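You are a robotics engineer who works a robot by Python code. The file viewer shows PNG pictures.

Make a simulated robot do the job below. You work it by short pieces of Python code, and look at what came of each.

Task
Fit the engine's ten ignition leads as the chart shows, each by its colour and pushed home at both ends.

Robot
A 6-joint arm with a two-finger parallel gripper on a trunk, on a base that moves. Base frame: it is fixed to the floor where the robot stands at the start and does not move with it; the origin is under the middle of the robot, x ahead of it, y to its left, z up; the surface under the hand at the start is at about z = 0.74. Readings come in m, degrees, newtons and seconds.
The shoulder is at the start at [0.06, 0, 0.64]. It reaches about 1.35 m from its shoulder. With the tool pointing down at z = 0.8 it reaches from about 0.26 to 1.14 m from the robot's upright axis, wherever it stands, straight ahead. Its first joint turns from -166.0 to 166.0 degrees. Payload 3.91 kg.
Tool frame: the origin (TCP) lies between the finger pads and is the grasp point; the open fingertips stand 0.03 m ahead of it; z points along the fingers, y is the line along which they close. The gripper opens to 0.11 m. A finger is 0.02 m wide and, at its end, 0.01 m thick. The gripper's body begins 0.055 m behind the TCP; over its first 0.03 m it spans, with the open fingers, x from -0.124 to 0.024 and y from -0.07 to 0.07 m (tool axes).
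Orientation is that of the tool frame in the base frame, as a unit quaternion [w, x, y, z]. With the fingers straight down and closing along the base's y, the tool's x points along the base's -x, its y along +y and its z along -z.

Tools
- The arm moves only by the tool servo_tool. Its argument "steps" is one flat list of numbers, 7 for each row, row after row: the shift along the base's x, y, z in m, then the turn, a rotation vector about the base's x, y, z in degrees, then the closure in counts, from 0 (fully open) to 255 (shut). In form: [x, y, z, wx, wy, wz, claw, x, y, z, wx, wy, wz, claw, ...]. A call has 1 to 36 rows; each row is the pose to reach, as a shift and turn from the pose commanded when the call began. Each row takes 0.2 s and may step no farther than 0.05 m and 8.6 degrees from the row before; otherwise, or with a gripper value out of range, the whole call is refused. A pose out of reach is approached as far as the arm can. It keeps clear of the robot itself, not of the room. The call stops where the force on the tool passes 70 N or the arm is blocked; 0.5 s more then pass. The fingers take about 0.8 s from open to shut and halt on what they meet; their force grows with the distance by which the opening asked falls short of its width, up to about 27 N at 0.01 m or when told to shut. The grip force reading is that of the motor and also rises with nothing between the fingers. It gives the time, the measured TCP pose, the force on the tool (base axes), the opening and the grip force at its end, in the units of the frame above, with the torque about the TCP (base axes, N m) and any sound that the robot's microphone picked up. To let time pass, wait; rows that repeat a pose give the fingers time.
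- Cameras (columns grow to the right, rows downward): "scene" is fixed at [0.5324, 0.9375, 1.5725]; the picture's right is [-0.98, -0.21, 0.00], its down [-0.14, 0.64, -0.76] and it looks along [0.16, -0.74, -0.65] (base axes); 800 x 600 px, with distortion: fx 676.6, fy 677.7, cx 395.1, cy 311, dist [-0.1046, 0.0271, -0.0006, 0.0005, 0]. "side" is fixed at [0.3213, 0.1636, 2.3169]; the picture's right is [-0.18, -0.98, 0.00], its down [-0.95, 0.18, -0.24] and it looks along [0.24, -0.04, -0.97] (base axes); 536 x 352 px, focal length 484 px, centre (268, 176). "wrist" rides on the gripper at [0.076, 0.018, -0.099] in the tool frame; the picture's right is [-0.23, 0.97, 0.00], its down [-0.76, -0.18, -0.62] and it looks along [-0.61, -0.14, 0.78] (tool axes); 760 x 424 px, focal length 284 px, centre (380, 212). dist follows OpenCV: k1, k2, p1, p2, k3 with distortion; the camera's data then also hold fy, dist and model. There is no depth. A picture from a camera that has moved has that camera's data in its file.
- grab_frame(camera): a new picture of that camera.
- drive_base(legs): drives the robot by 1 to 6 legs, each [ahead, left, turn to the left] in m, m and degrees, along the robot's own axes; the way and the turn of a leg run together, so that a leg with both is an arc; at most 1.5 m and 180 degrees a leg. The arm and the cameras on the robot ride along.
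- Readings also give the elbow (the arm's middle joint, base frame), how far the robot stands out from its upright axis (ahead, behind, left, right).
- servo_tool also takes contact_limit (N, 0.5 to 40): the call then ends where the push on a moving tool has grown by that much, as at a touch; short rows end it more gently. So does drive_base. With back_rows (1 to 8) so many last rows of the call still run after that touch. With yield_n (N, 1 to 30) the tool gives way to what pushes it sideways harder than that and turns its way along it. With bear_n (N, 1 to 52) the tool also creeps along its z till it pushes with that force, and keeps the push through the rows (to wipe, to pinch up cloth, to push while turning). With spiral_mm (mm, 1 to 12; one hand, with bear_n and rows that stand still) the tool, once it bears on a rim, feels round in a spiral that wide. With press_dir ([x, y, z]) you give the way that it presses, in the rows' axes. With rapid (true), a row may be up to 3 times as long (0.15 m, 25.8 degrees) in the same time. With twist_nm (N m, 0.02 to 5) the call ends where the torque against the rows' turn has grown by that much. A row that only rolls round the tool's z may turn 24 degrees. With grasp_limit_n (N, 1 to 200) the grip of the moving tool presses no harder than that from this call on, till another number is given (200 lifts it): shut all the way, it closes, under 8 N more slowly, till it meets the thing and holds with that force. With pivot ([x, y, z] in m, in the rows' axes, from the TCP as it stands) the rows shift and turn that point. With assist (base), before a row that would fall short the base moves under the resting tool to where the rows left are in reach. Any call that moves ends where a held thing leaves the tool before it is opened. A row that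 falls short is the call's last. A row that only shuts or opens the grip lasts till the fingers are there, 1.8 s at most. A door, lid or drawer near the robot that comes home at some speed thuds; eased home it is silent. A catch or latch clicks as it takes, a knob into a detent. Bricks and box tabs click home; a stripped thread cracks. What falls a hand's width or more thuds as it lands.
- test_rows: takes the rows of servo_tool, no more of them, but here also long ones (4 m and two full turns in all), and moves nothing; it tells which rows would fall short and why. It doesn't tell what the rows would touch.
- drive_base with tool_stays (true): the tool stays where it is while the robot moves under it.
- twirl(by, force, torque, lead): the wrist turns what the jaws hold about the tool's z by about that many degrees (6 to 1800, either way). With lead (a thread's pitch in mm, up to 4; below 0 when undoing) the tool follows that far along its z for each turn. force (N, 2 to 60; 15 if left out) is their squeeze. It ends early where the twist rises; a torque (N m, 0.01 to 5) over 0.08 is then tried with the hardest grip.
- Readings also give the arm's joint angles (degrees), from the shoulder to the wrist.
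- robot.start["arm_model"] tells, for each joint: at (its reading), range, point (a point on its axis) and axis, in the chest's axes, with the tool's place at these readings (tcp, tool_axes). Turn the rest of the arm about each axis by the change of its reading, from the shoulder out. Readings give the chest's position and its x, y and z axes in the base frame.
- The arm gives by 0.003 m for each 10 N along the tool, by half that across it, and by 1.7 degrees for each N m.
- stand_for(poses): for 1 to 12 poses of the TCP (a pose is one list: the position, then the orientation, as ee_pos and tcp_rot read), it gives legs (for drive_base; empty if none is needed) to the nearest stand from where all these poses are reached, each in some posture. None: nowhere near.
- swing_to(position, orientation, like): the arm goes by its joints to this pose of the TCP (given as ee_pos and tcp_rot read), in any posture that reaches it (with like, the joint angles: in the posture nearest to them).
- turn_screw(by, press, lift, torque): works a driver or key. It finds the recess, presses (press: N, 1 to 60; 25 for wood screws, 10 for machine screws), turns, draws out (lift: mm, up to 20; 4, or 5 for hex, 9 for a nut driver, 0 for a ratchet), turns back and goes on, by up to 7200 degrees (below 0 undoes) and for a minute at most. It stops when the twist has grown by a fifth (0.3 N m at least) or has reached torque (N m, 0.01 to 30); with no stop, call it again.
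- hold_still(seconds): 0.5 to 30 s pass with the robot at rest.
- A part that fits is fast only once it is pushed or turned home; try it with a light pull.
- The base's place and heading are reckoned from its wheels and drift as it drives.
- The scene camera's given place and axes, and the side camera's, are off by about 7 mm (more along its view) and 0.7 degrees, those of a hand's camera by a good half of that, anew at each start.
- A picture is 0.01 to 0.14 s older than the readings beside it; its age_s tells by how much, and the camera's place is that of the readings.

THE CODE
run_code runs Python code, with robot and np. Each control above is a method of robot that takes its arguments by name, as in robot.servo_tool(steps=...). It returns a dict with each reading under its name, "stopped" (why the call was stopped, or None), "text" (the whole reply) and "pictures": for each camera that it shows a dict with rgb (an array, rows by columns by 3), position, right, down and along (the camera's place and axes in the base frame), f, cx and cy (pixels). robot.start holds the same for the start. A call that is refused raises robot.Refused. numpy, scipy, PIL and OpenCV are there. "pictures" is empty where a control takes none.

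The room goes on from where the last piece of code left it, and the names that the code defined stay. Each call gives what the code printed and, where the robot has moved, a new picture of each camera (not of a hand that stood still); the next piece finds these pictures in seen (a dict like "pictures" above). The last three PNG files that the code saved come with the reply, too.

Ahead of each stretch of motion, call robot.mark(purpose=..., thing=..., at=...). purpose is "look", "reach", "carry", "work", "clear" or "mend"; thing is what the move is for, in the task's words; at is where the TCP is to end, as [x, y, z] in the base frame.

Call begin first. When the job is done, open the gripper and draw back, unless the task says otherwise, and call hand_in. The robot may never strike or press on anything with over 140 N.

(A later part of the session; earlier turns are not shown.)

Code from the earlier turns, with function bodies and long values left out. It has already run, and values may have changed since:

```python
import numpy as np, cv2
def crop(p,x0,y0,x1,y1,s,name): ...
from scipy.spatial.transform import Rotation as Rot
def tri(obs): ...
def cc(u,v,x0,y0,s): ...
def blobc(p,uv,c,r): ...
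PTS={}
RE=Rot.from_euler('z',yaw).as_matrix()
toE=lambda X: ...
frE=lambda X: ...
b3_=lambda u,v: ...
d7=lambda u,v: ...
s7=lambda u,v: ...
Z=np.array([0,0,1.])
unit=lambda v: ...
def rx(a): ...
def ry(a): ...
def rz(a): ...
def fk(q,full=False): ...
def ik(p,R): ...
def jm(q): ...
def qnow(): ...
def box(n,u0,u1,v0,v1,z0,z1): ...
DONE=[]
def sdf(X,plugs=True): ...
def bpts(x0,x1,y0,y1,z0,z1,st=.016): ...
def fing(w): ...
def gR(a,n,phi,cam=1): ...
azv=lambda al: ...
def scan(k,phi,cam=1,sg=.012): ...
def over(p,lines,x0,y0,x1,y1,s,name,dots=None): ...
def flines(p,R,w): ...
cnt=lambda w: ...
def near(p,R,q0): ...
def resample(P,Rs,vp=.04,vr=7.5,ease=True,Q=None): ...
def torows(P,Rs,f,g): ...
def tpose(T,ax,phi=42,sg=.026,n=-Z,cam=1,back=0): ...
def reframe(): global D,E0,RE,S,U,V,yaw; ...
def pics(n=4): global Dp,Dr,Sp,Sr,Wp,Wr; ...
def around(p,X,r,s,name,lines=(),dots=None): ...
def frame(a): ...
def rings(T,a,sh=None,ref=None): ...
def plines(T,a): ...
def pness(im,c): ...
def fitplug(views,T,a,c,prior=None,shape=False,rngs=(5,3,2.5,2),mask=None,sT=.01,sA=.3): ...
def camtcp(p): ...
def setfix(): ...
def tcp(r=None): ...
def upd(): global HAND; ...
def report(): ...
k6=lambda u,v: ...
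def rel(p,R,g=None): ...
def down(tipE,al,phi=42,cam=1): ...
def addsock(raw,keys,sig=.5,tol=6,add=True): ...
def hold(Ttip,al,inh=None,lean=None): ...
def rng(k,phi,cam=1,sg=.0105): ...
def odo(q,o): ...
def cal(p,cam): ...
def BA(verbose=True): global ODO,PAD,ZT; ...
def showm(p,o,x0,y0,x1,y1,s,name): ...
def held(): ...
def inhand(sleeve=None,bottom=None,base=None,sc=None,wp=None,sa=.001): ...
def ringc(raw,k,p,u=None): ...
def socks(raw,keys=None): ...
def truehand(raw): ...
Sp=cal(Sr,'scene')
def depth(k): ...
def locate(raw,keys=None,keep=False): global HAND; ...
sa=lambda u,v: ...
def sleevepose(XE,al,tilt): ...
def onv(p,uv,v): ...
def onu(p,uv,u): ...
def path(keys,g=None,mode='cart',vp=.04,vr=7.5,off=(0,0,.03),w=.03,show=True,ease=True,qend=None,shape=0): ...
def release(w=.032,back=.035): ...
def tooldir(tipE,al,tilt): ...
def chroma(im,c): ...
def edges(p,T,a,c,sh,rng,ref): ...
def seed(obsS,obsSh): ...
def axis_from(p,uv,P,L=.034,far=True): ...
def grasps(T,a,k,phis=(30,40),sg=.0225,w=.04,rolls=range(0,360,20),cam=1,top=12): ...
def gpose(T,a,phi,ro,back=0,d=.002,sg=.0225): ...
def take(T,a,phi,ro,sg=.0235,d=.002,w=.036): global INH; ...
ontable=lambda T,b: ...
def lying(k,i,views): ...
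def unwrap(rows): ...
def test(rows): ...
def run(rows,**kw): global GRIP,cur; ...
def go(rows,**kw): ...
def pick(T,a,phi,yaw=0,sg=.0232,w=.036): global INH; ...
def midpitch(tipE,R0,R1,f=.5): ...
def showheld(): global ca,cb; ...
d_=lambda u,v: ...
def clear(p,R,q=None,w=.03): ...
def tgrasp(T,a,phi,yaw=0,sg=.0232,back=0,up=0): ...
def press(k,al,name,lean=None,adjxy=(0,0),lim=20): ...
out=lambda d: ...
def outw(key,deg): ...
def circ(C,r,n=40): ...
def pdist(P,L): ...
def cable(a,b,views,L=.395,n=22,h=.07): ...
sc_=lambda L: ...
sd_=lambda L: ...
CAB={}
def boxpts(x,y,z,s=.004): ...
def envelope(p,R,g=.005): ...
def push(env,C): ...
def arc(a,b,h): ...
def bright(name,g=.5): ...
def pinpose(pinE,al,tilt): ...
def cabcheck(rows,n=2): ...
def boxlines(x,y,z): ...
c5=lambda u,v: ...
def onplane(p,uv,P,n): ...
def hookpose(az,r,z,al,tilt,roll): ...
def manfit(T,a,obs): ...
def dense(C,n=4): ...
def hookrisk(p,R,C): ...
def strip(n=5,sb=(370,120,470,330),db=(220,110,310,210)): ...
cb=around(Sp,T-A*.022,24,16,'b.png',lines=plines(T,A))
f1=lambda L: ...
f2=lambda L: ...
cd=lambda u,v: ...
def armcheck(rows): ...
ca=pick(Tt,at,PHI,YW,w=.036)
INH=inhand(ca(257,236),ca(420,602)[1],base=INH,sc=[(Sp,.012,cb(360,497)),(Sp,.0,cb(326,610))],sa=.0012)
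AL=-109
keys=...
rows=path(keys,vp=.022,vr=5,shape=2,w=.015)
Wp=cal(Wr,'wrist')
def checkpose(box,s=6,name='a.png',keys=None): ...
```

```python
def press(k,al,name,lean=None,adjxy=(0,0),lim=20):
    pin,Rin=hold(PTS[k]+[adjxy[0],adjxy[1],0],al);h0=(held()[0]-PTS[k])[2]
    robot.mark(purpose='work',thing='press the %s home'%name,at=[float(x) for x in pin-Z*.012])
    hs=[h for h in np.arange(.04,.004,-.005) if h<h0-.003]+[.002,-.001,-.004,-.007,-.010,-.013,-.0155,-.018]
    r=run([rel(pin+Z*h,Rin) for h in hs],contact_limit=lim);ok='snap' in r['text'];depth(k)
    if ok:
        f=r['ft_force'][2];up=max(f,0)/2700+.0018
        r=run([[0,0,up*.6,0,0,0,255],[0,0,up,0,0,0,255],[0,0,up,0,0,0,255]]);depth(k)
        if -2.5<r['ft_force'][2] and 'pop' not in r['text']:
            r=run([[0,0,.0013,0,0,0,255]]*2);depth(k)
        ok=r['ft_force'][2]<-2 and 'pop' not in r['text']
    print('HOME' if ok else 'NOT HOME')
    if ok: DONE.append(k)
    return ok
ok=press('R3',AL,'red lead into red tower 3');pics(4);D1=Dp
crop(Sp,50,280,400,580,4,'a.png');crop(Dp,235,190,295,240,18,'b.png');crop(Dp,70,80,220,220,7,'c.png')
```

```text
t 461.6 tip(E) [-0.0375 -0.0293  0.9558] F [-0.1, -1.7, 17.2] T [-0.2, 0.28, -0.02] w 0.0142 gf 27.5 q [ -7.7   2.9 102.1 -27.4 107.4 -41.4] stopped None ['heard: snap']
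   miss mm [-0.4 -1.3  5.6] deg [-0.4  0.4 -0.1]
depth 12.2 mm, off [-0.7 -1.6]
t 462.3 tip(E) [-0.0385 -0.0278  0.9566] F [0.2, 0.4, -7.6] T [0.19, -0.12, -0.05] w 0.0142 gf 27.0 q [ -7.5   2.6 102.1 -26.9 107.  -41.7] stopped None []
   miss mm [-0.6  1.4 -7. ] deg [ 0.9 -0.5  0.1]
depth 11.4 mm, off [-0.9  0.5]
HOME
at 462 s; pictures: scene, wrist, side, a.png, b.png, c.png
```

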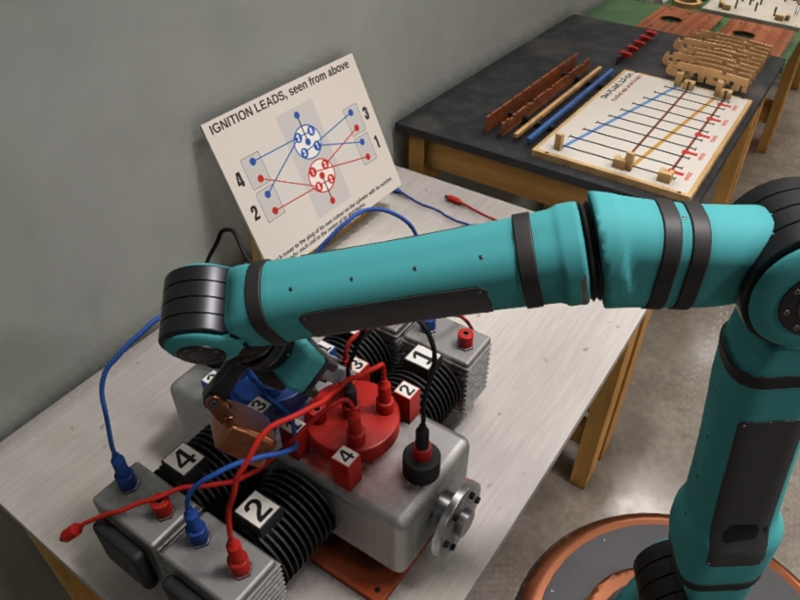

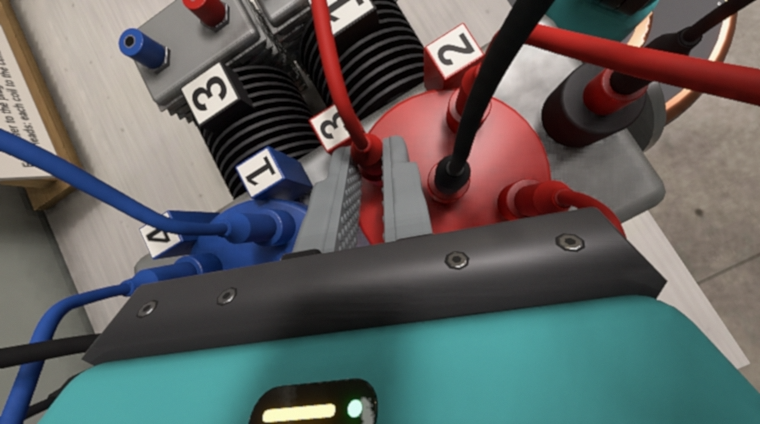

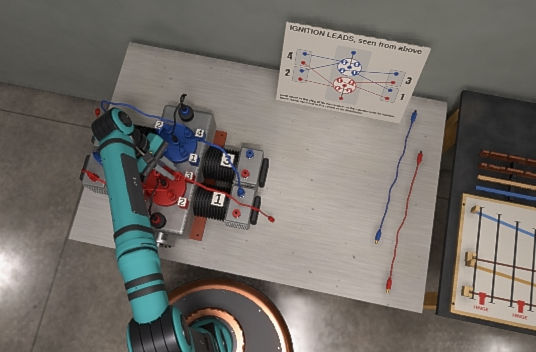

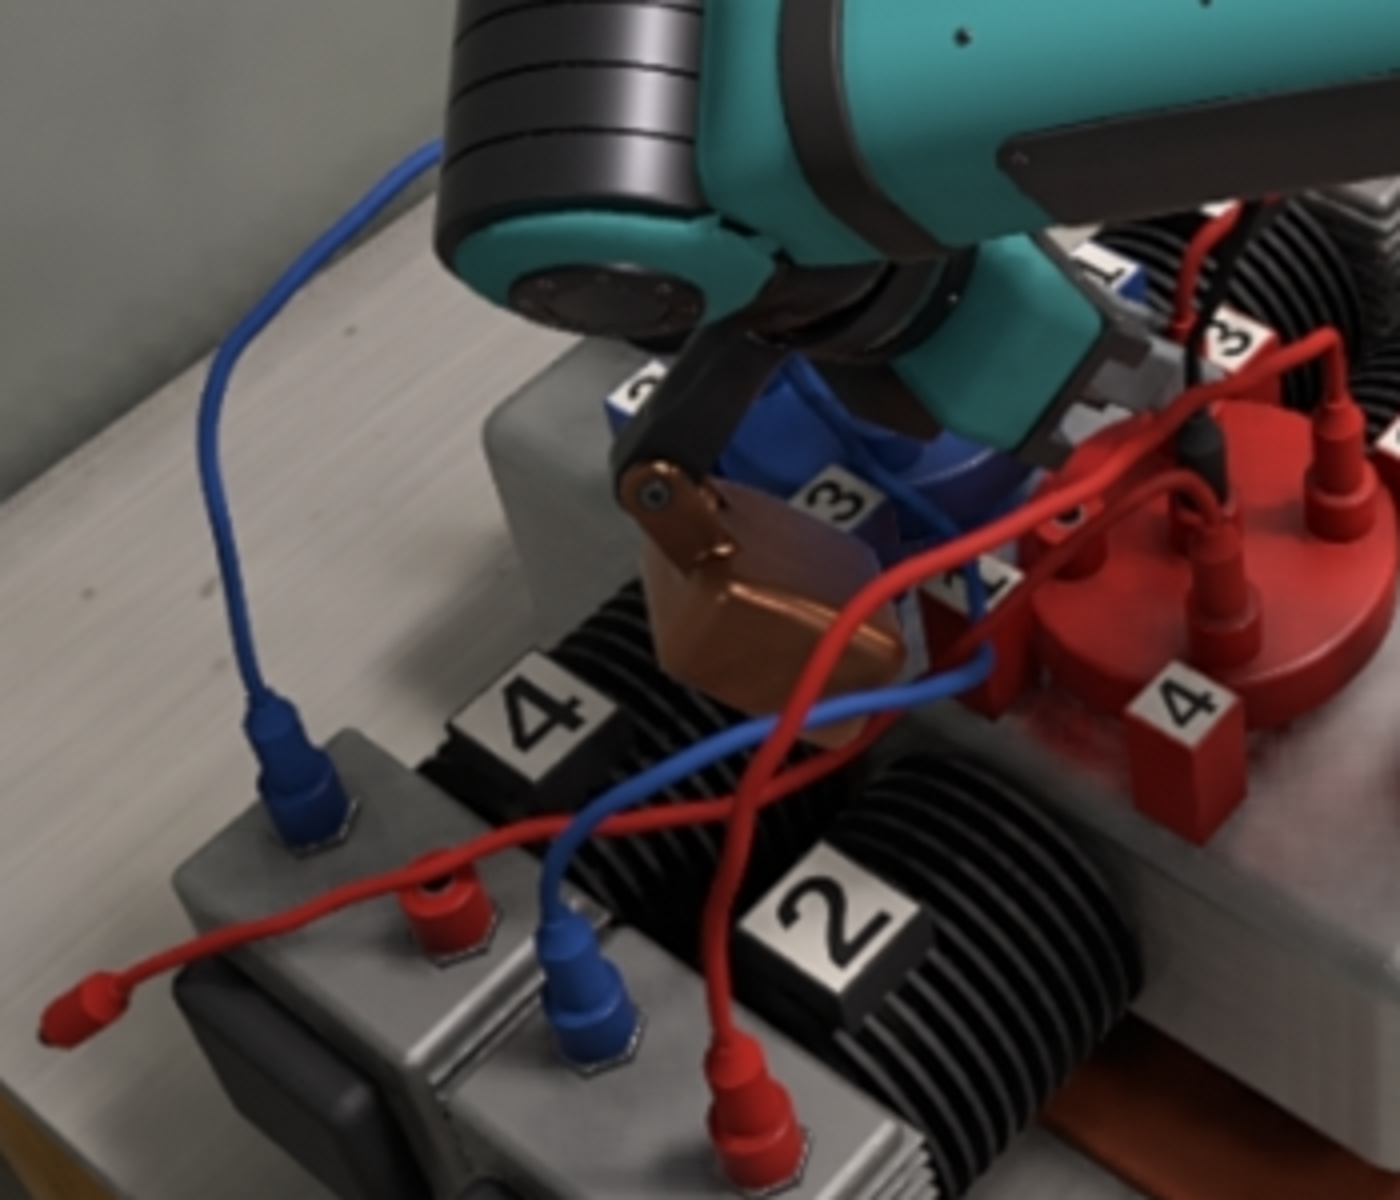

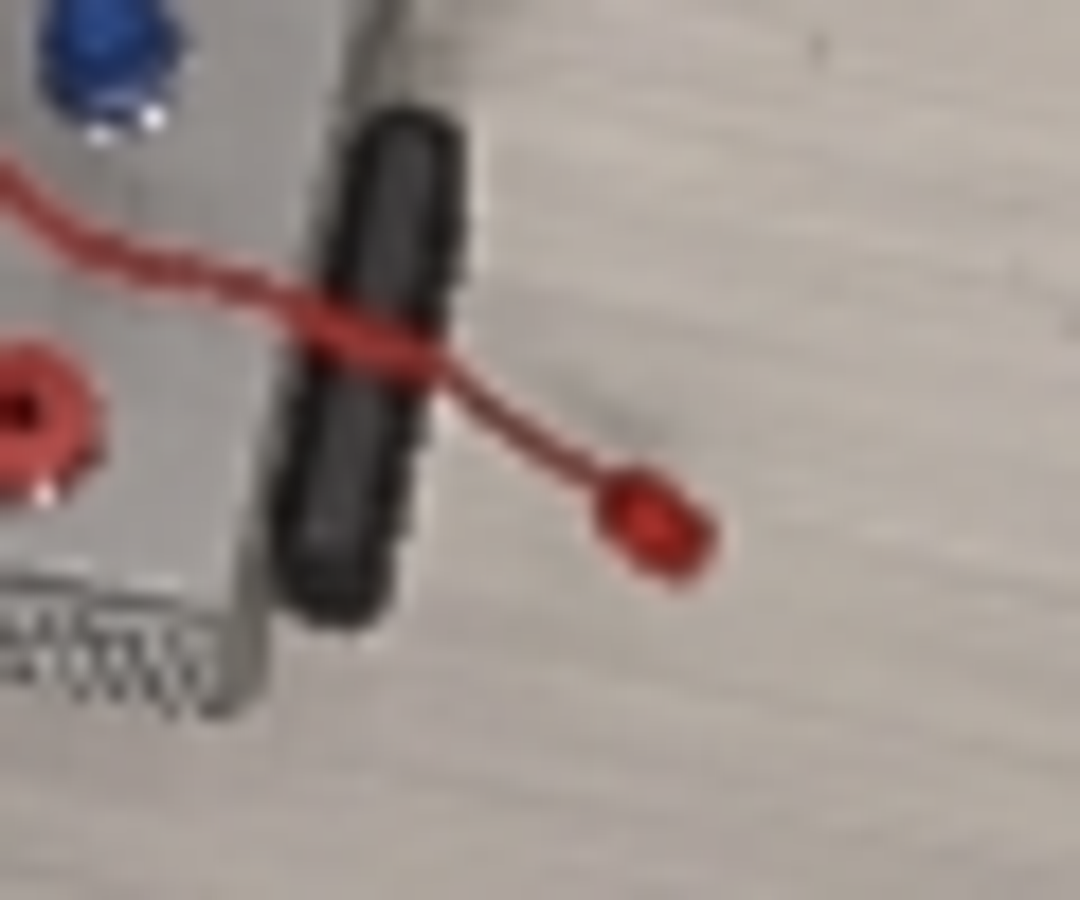

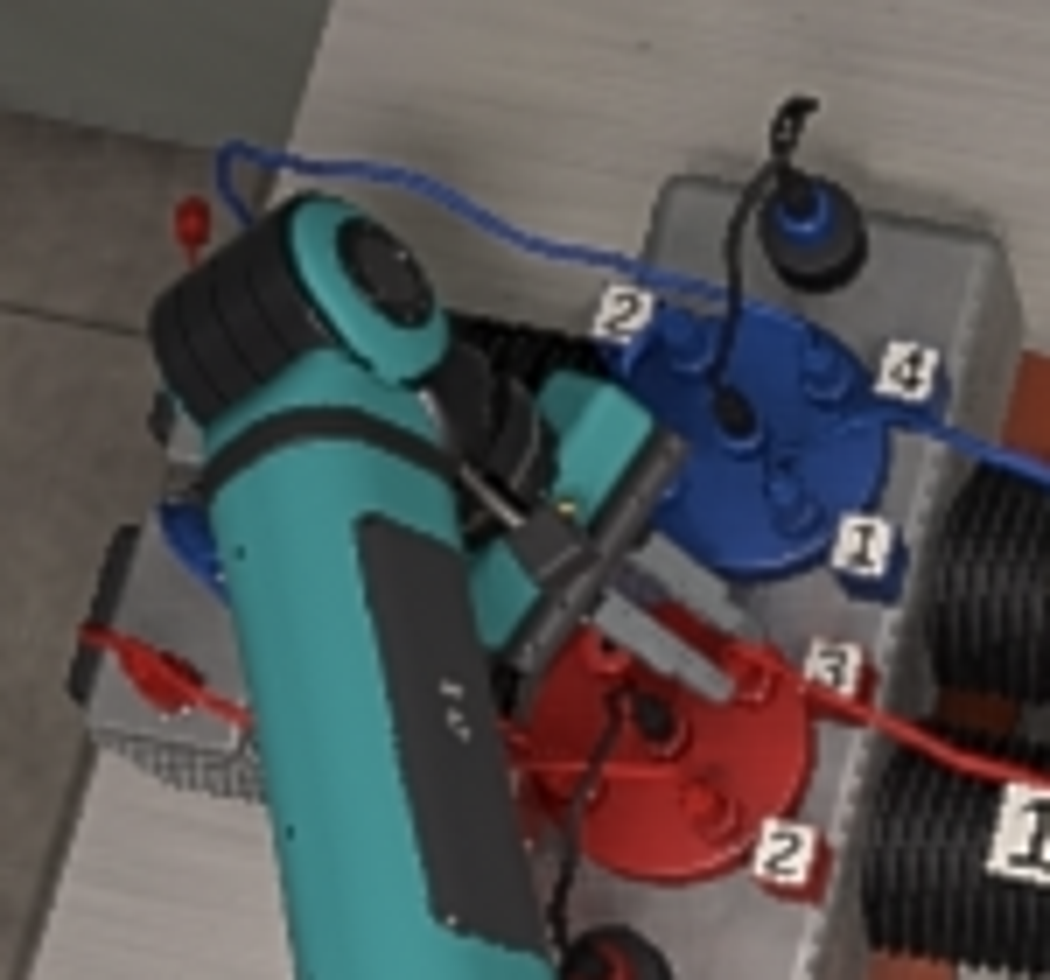

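```python
pics(3)
crop(Sp,250,100,650,400,3,'a.png');crop(Dp,170,70,350,260,6,'b.png');crop(Wp,0,0,760,424,2,'c.png')
p,R=tcp();print(toE(p+R[:,2]*.03),qnow(),list(CAB))
```

```text
[-0.0385 -0.0278  0.9566] [ -7.5   2.6 102.1 -26.9 107.  -41.7] ['R2', 'B2', 'B4', 'R4', 'RC', 'B1', 'BC']
at 462 s; pictures: a.png, b.png, c.png
```

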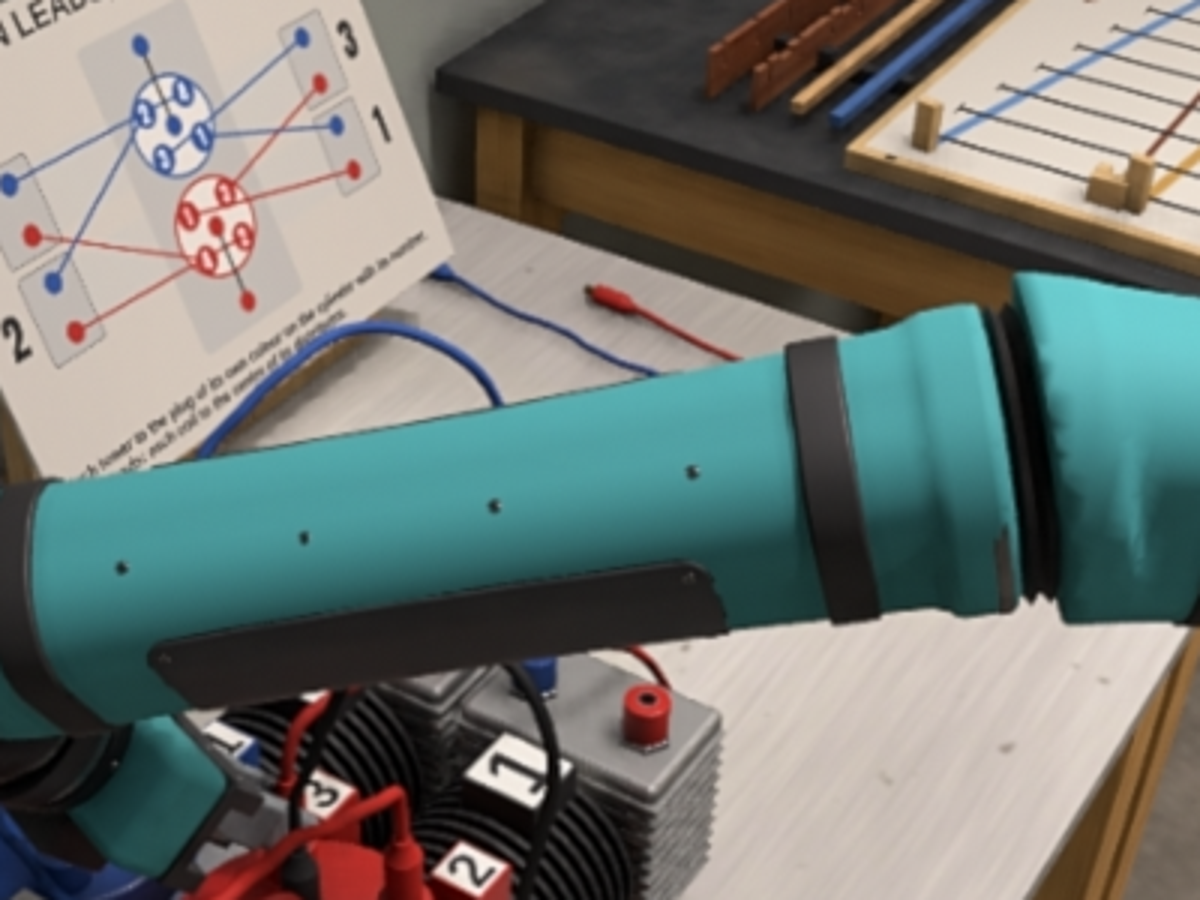

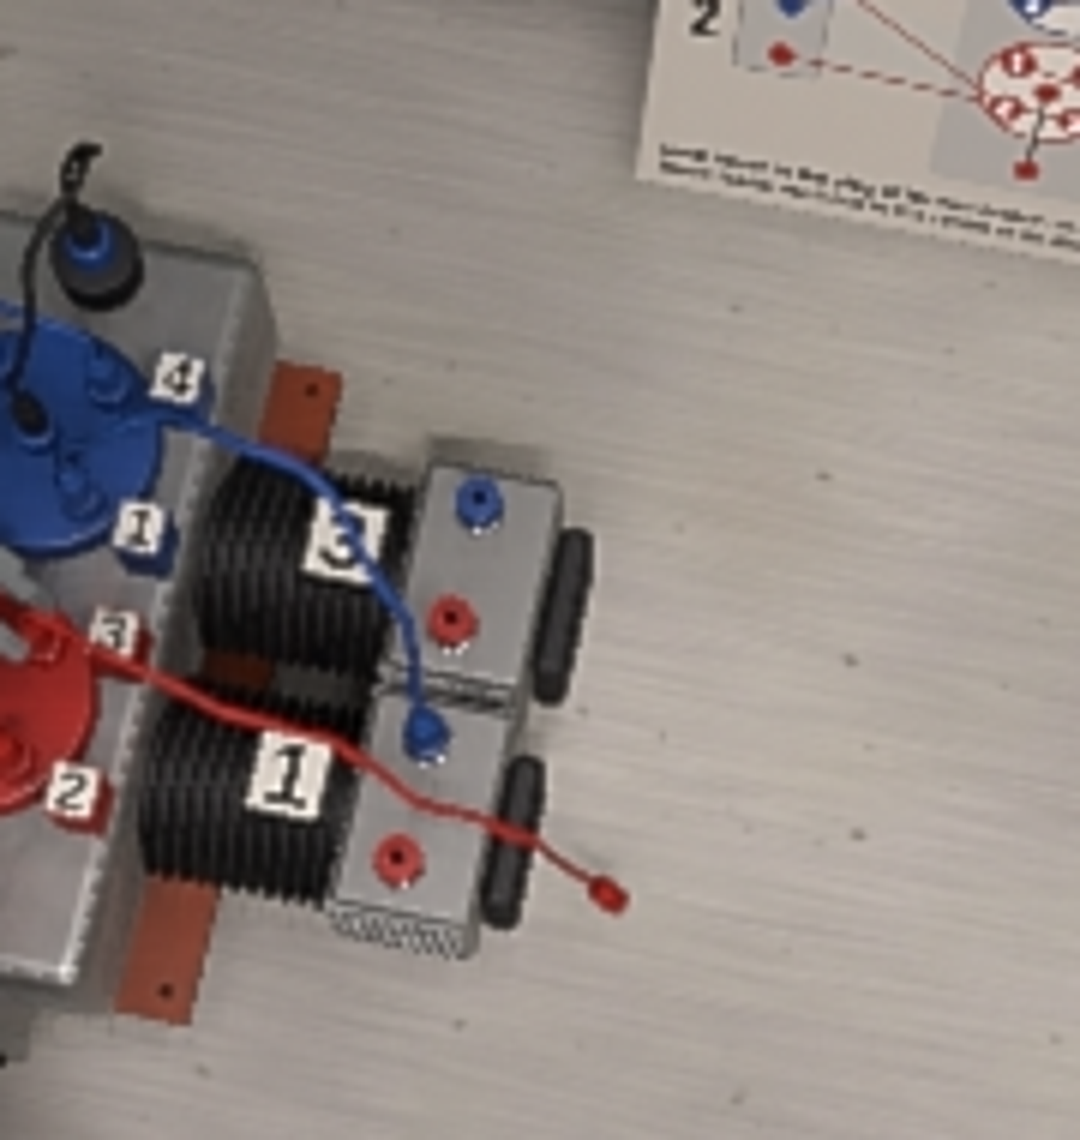

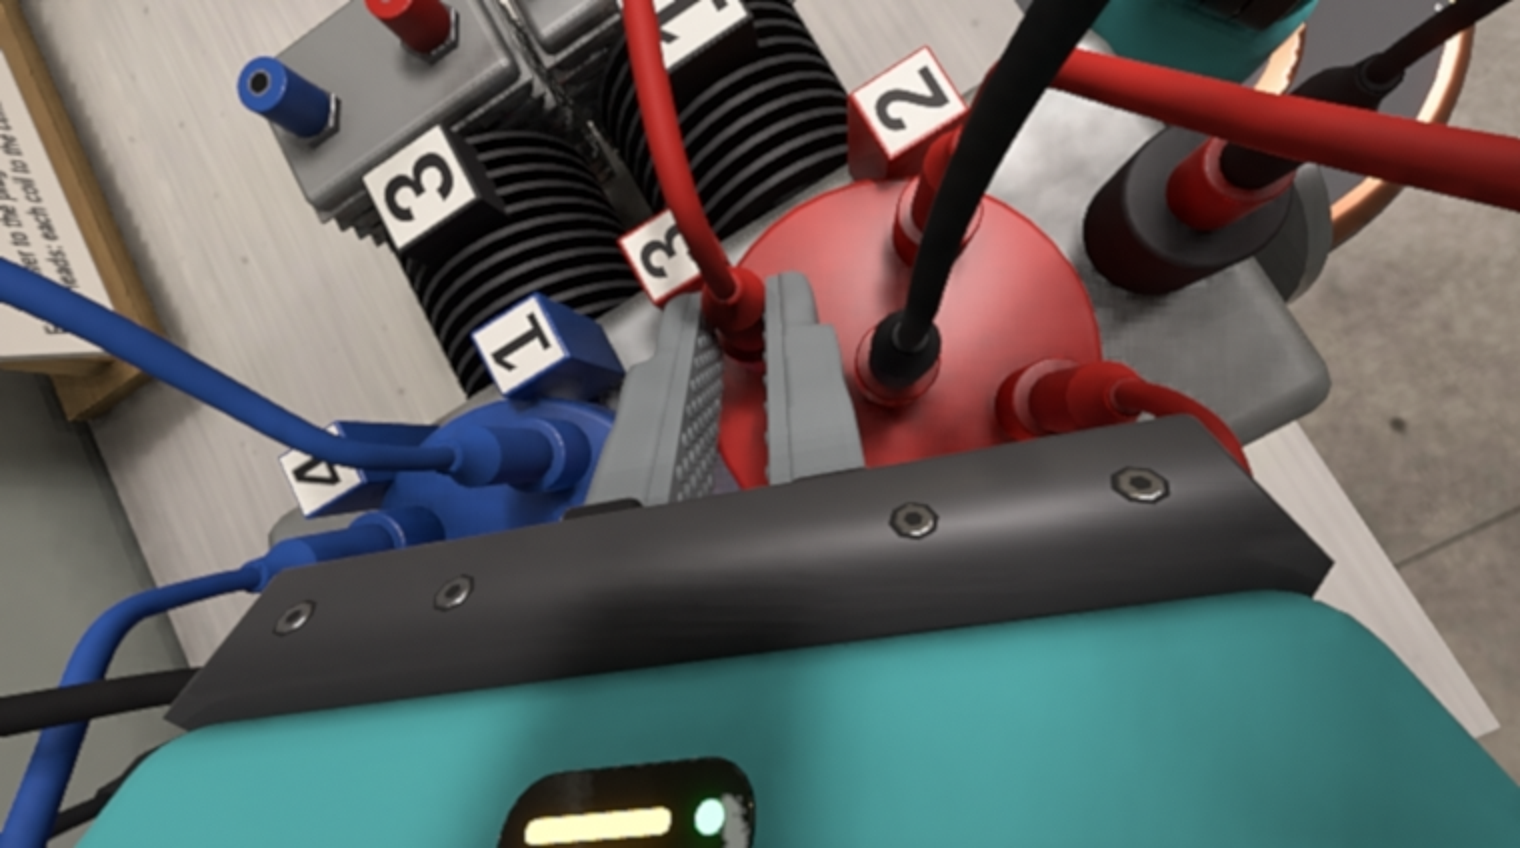

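```python
p,R=tcp();tipE=toE(p+R[:,2]*.03);bk=toE(p+R[:,2]*.03-R[:,2]*.035+Z*.012)-tipE;print(tipE,bk)
def outkeys():
    p,R=tcp();tipE=toE(p+R[:,2]*.03);bk=toE(p+R[:,2]*.03-R[:,2]*.035+Z*.012)-tipE
    return [tooldir(tipE+bk*.9,251,37), tooldir([-.028,0,1.04],250,18), tooldir([-.035,-.03,1.12],235,4), tooldir([-.07,-.18,1.14],195,0), tooldir([-.09,-.34,1.07],165,0), tooldir([-.08,-.395,.885],155,0)]
rows=path(outkeys(),g=cnt(.028),mode='joint',vp=.04)
cabcheck(rows,1);armcheck(rows)
p0,R0=tcp()
for i in range(0,len(rows),2):
    r=rows[i];pp=p0+r[:3];RR=Rot.from_rotvec(np.radians(r[3:6])).as_matrix()@R0
    print(i+1,{k:round(float(hookrisk(pp,RR,C)),3) for k,C in CAB.items() if hookrisk(pp,RR,C)<.03})
crop(Sp,150,200,550,560,3,'a.png');crop(Dp,90,90,270,260,6,'b.png')
```

```text
[-0.0385 -0.0278  0.9566] [0.0076 0.0219 0.0382]
rows 23 joint margin 7 min|J6| 74 end [ 47.  -9. 116.   0.  74.   0.] hand 0.042 copper/post @1 fingers 0.003 plugRC @1
1 [-0.035 -0.018  0.949] R4:9
2 [-0.03  -0.004  0.98 ] 
3 [-0.027  0.003  0.996] 
4 [-0.025  0.007  1.013] 
5 [-0.025  0.005  1.046] 
6 [-0.026 -0.005  1.078] 
7 [-0.027 -0.019  1.1  ] 
8 [-0.031 -0.04   1.107] 
9 [-0.035 -0.065  1.113] 
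10 [-0.041 -0.094  1.117] 
11 [-0.047 -0.125  1.119] 
12 [-0.053 -0.159  1.121] 
13 [-0.059 -0.196  1.119] 
14 [-0.065 -0.235  1.11 ] 
15 [-0.071 -0.273  1.096] 
16 [-0.075 -0.309  1.078] 
17 [-0.076 -0.341  1.054] 
18 [-0.073 -0.363  1.021] 
19 [-0.071 -0.379  0.985] 
20 [-0.069 -0.391  0.948] 
21 [-0.067 -0.398  0.909] 
22 [-0.067 -0.401  0.88 ] 
23 [-0.067 -0.401  0.866] 
23 [-0.067 -0.401  0.866] 
forearm to cable (np.float64(0.025), 'RC', 1)
1 {'B2': 0.022, 'B4': 0.026, 'R4': 0.0}
3 {'B4': 0.025}
5 {}
7 {}
9 {}
11 {}
13 {}
15 {}
17 {}
19 {}
21 {}
23 {}
at 462 s; pictures: a.png, b.png
```

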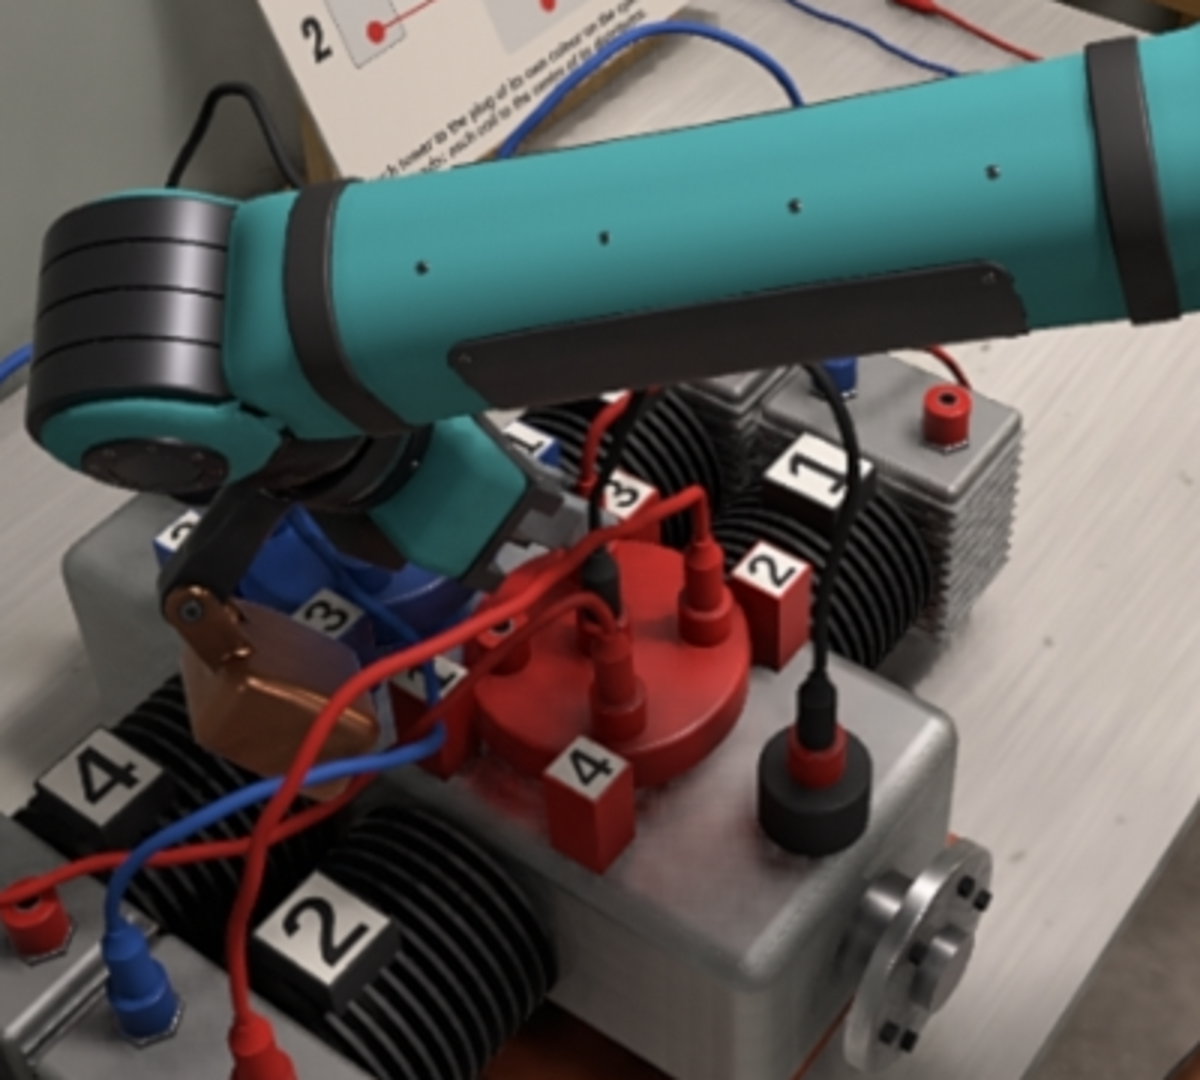

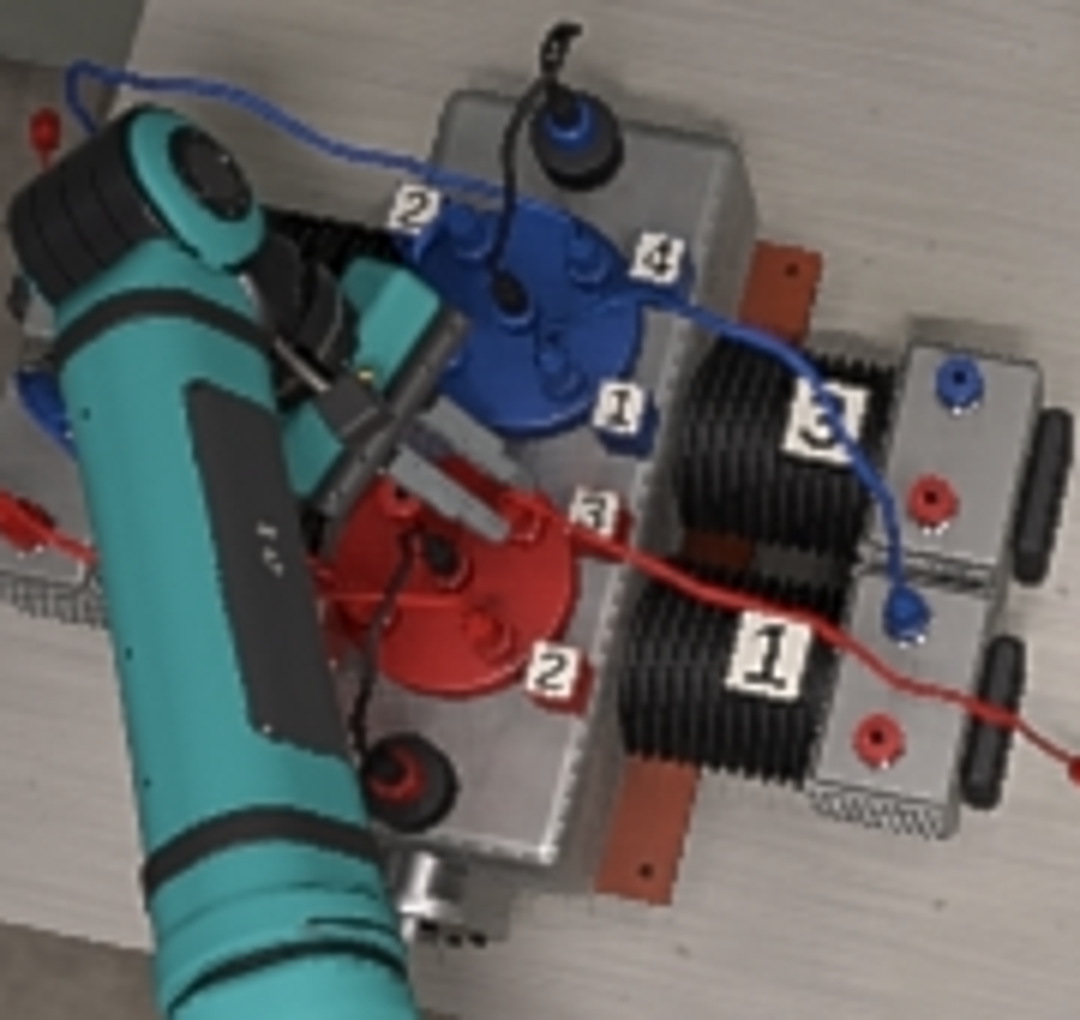

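```python
release(w=.028)
keys=outkeys()
robot.mark(purpose='reach',thing='the free plug of the red lead of tower 3',at=[float(x) for x in keys[-1][0]])
rows=path(keys,g=lambda f:cnt(.028+.008*np.clip(f*3-1,0,1)),mode='joint',vp=.04)
go(rows)
pics(3)
crop(Sp,150,150,550,510,3,'a.png');crop(Dp,110,90,330,260,5,'b.png');crop(Wp,0,0,760,424,2,'c.png')
```

```text
t 463.4 tip(E) [-0.0379 -0.0283  0.9566] F [0.0, -0.6, 0.0] T [0.08, -0.05, 0.01] w 0.0283 gf 0.1 q [ -7.5   2.7 102.  -27.  107.1 -41.6] stopped None []
   miss mm [ 0.5 -0.5  1.9] deg [-0.3  0.2 -0.1]
rows 23 joint margin 7 min|J6| 74 end [ 47.  -9. 116.   0.  74.   0.] hand 0.042 copper/post @1 fingers 0.004 plugRC @1
every row is in reach
t 469.2 tip(E) [-0.0786 -0.3948  0.8849] F [0.5, 0.0, -0.3] T [0.0, -0.02, 0.02] w 0.0363 gf 0.0 q [ 47.4  -9.5 115.9   0.1  73.6   0. ] stopped None []
   miss mm [ 1.4 -0.4 -0.1] deg [ 0.2  0.1 -0. ]
at 469 s; pictures: scene, wrist, side, a.png, b.png, c.png
```

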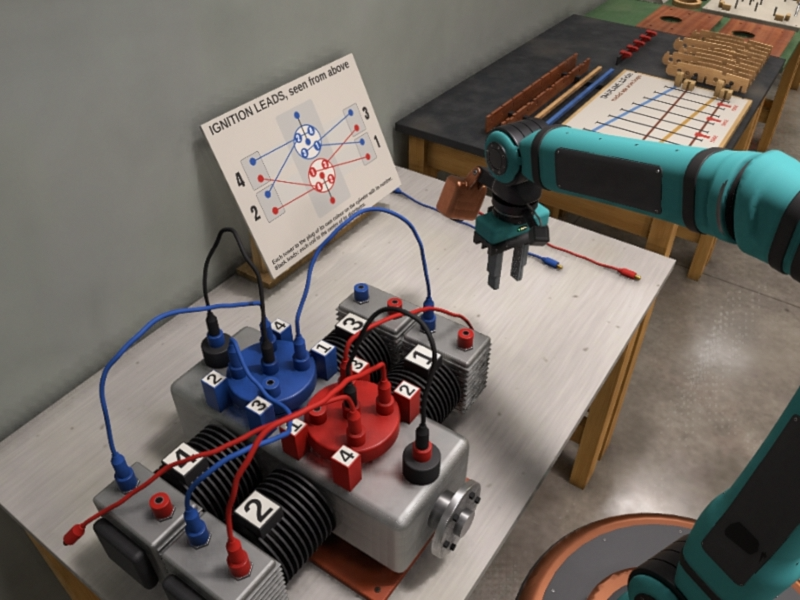

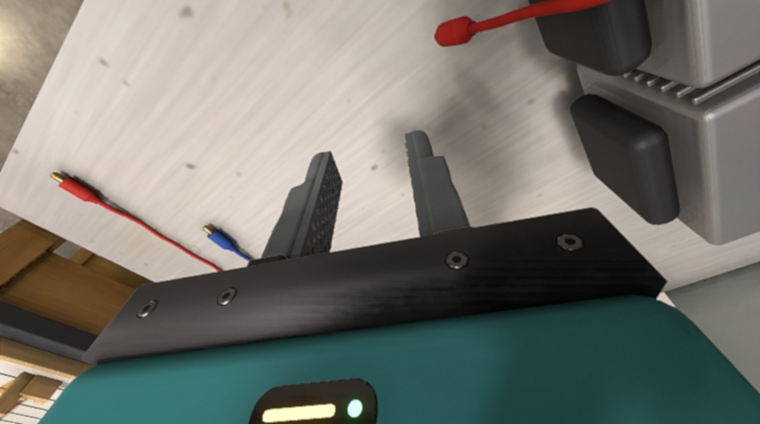

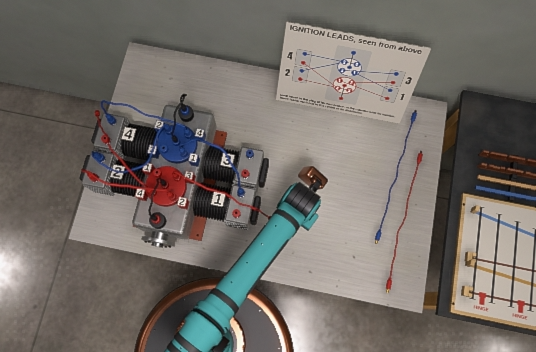

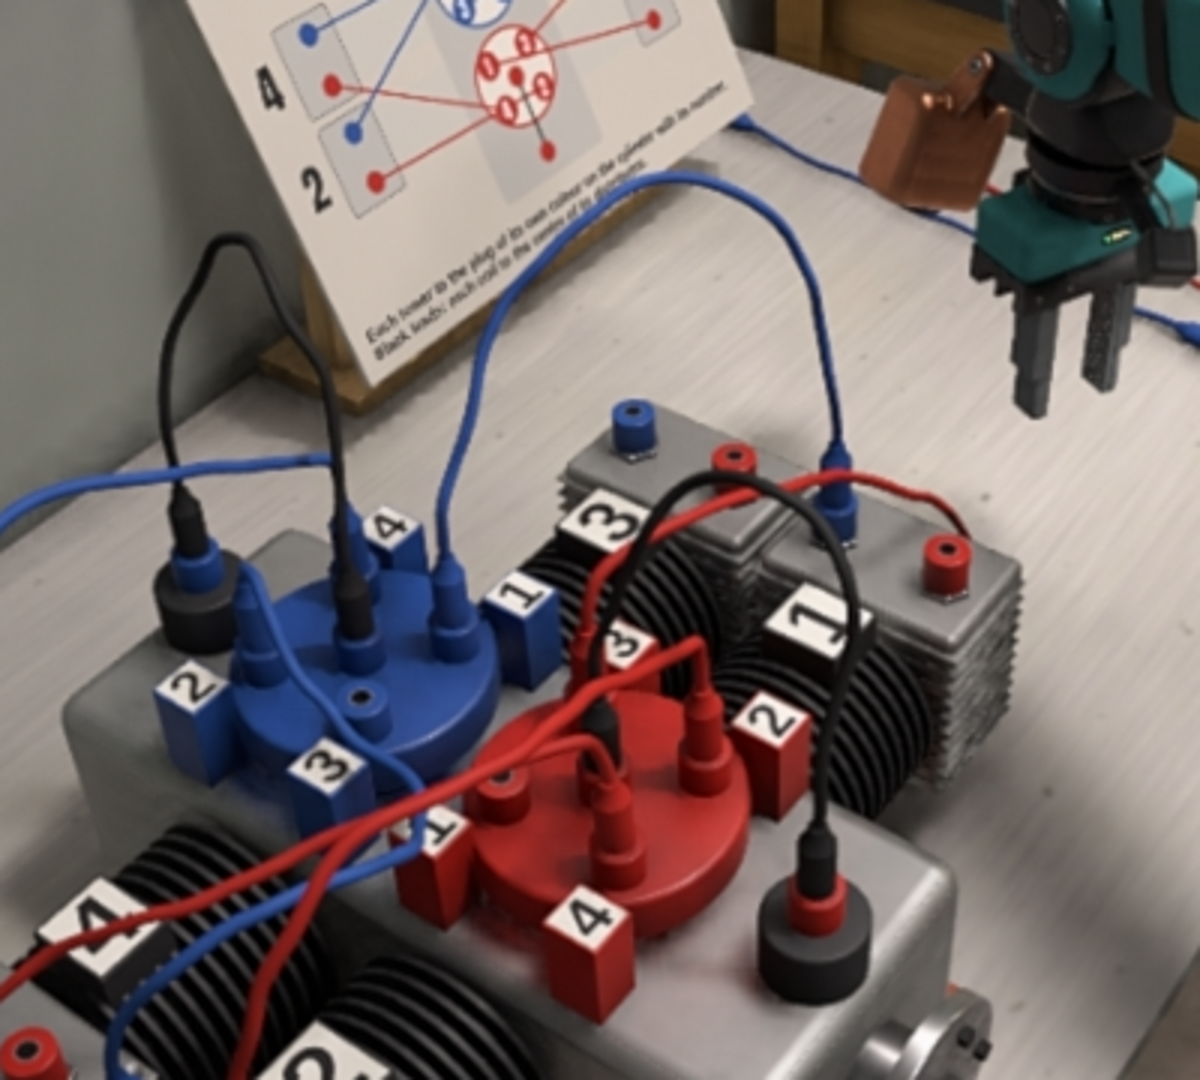

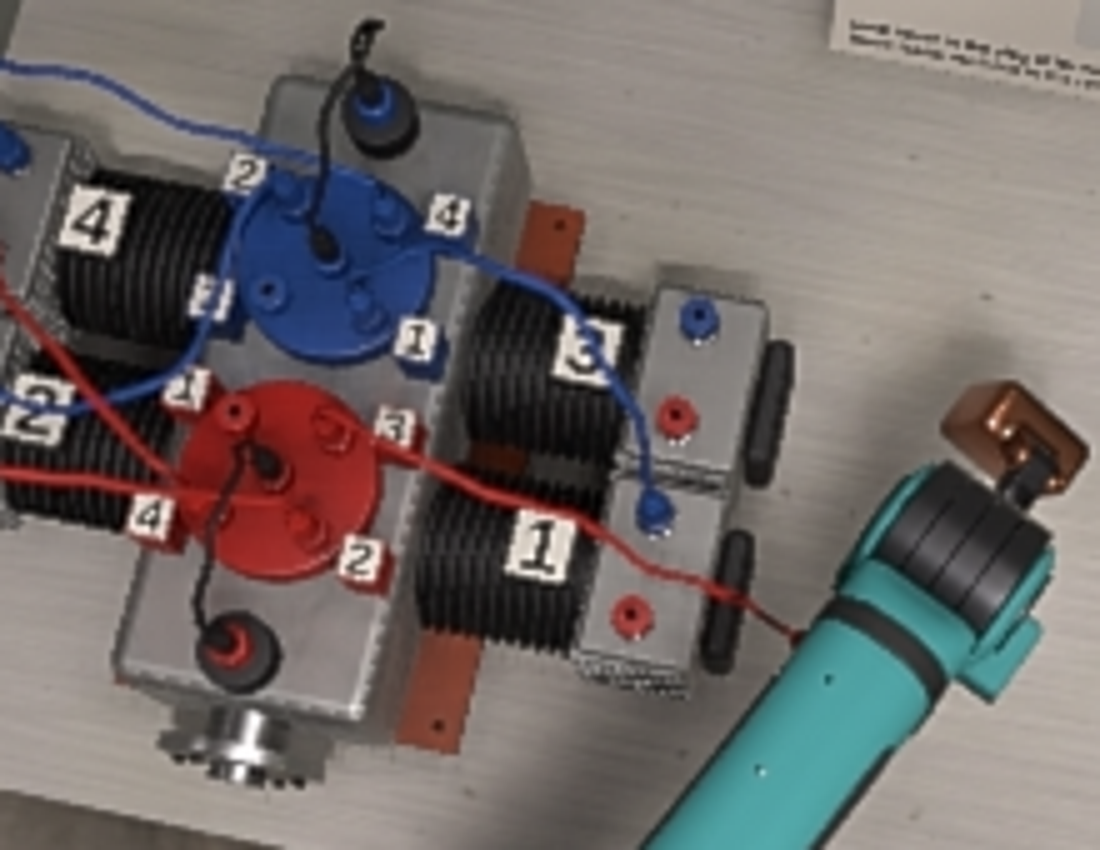

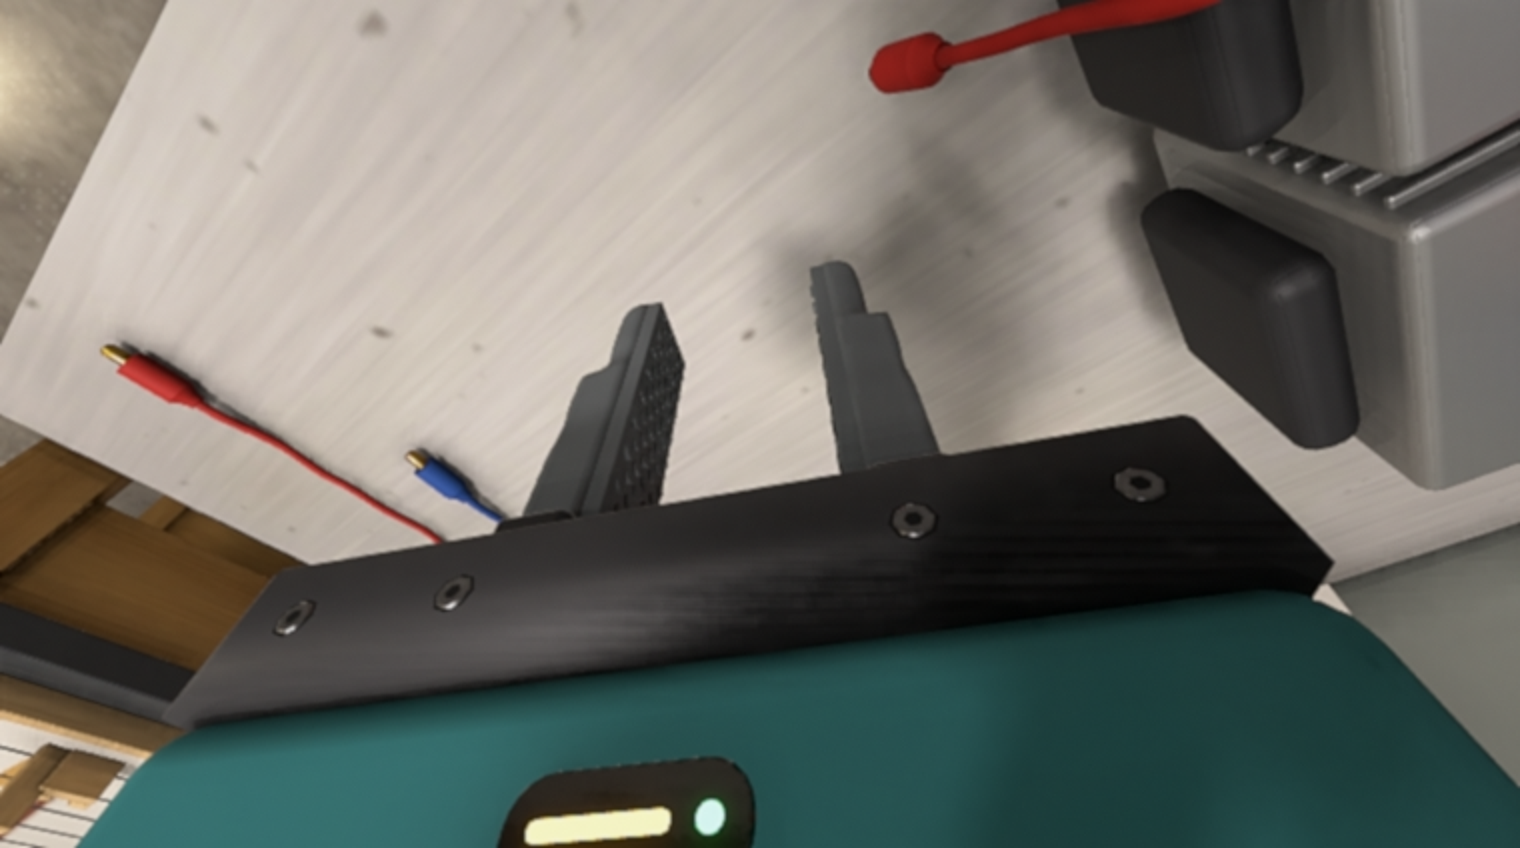

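```python
S0,e=tri([(Wp,np.array([944,55])/2-.25),(D1,cc(625,500,235,190,18))]);print(toE(S0),e)
C0,e=tri([(Wp,np.array([903,66])/2-.25),(D1,cc(657,527,235,190,18))]);print(toE(C0),e)
a0=unit(C0-S0);print(a0@RE,np.linalg.norm(C0-S0))
a1=axis_from(Wp,np.array([889,69])/2-.25,S0);print(a1@RE)
Tt,at=fitplug([Wp,D1],S0+a1*.046,a1,'r')
around(Wp,Tt-at*.025,30,14,'a.png',lines=plines(Tt,at));around(D1,Tt-at*.025,20,20,'b.png',lines=plines(Tt,at))
```

```text
[-0.0832 -0.3181  0.8234] [array([-0. ,  0.8]), array([-0.1,  0.1])]
[-0.0787 -0.3238  0.7782] [array([ 0. , -0.4]), array([ 0., -0.])]
[ 0.0986 -0.124  -0.9874] 0.04571976358522253
[-0.0119 -0.3314 -0.9434]
fit n [55, 14] rms px 0.25 tip [-0.0799 -0.332   0.7611] axis [-0.0305 -0.3665 -0.9299] 
a.png crop 424 2 14
b.png crop 251 199 20
at 469 s; pictures: a.png, b.png
```

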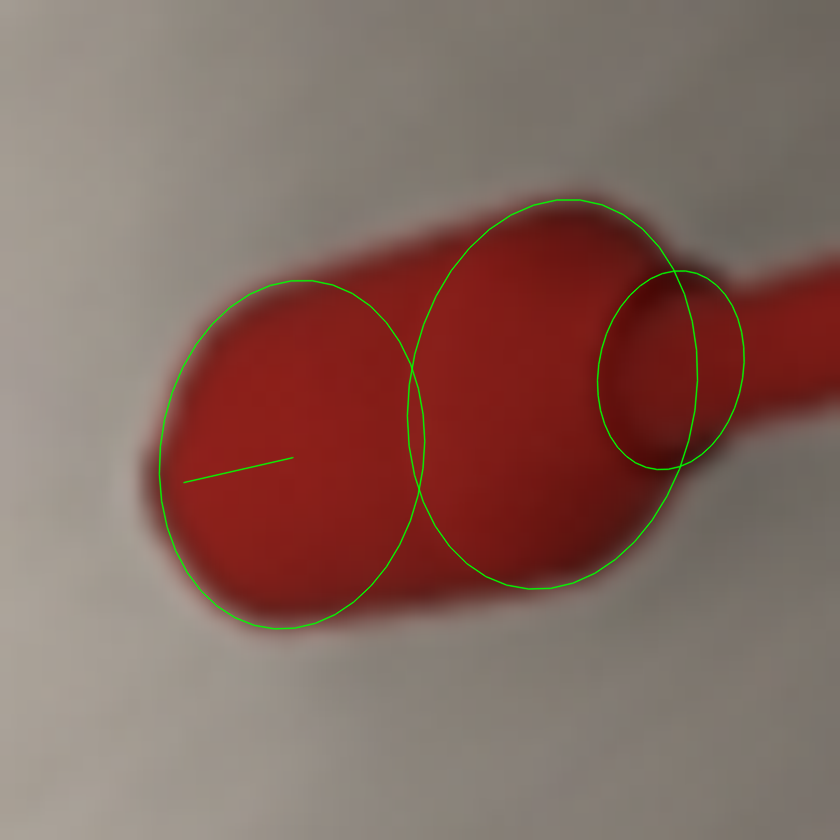

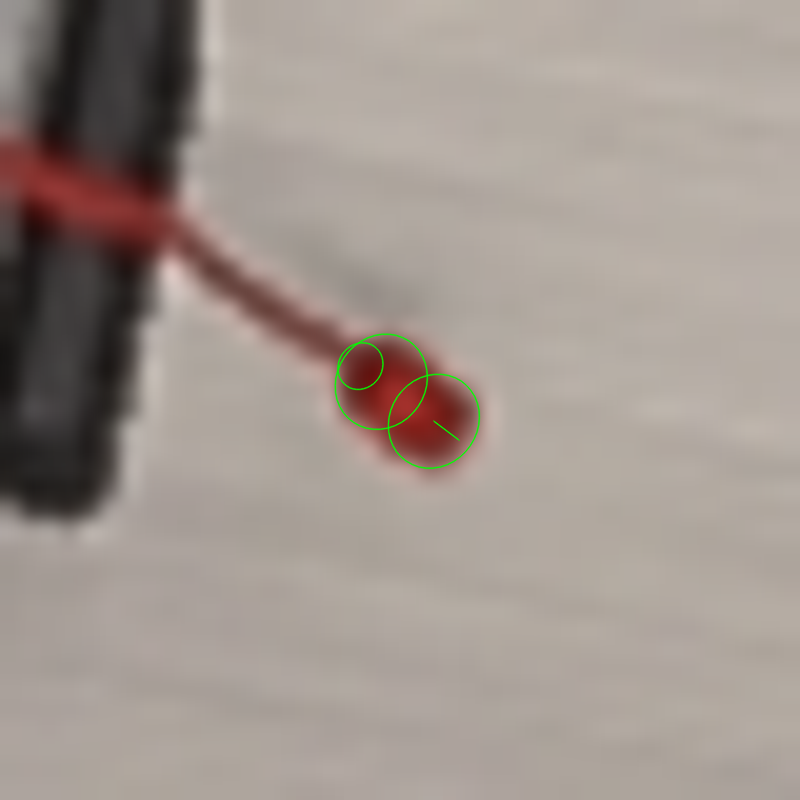

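```python
pre=gpose(Tt,at,41,90,.04);gp=gpose(Tt,at,41,90,0,.0012)
print(toE(pre[0]+pre[1][:,2]*.03),toE(gp[0]+gp[1][:,2]*.03))
for k in (pre,gp): print(clear(*k,near(*k,qnow()),.036),np.round(near(*k,qnow())))
rows=path([pre],g=cnt(.036),mode='joint',w=.036);test(rows)
```

```text
[-0.078  -0.3353  0.8189] [-0.0792 -0.3227  0.7816]
(np.float64(0.0551), 'cam/plugb1', np.float64(0.0469), 'cover1') [ 49.  -5. 121.  17.  76.  58.]
(np.float64(0.0354), 'cam/head1', np.float64(0.0343), 'cover1') [ 47.  -4. 124.  18.  71.  58.]
rows 11 joint margin 26 min|J6| 74 end [ 49.  -5. 121.  17.  76.  58.] hand 0.055 cam/plugb1 @11 fingers 0.047 cover1 @11
every row is in reach
at 469 s; pictures: scene, wrist, side
```

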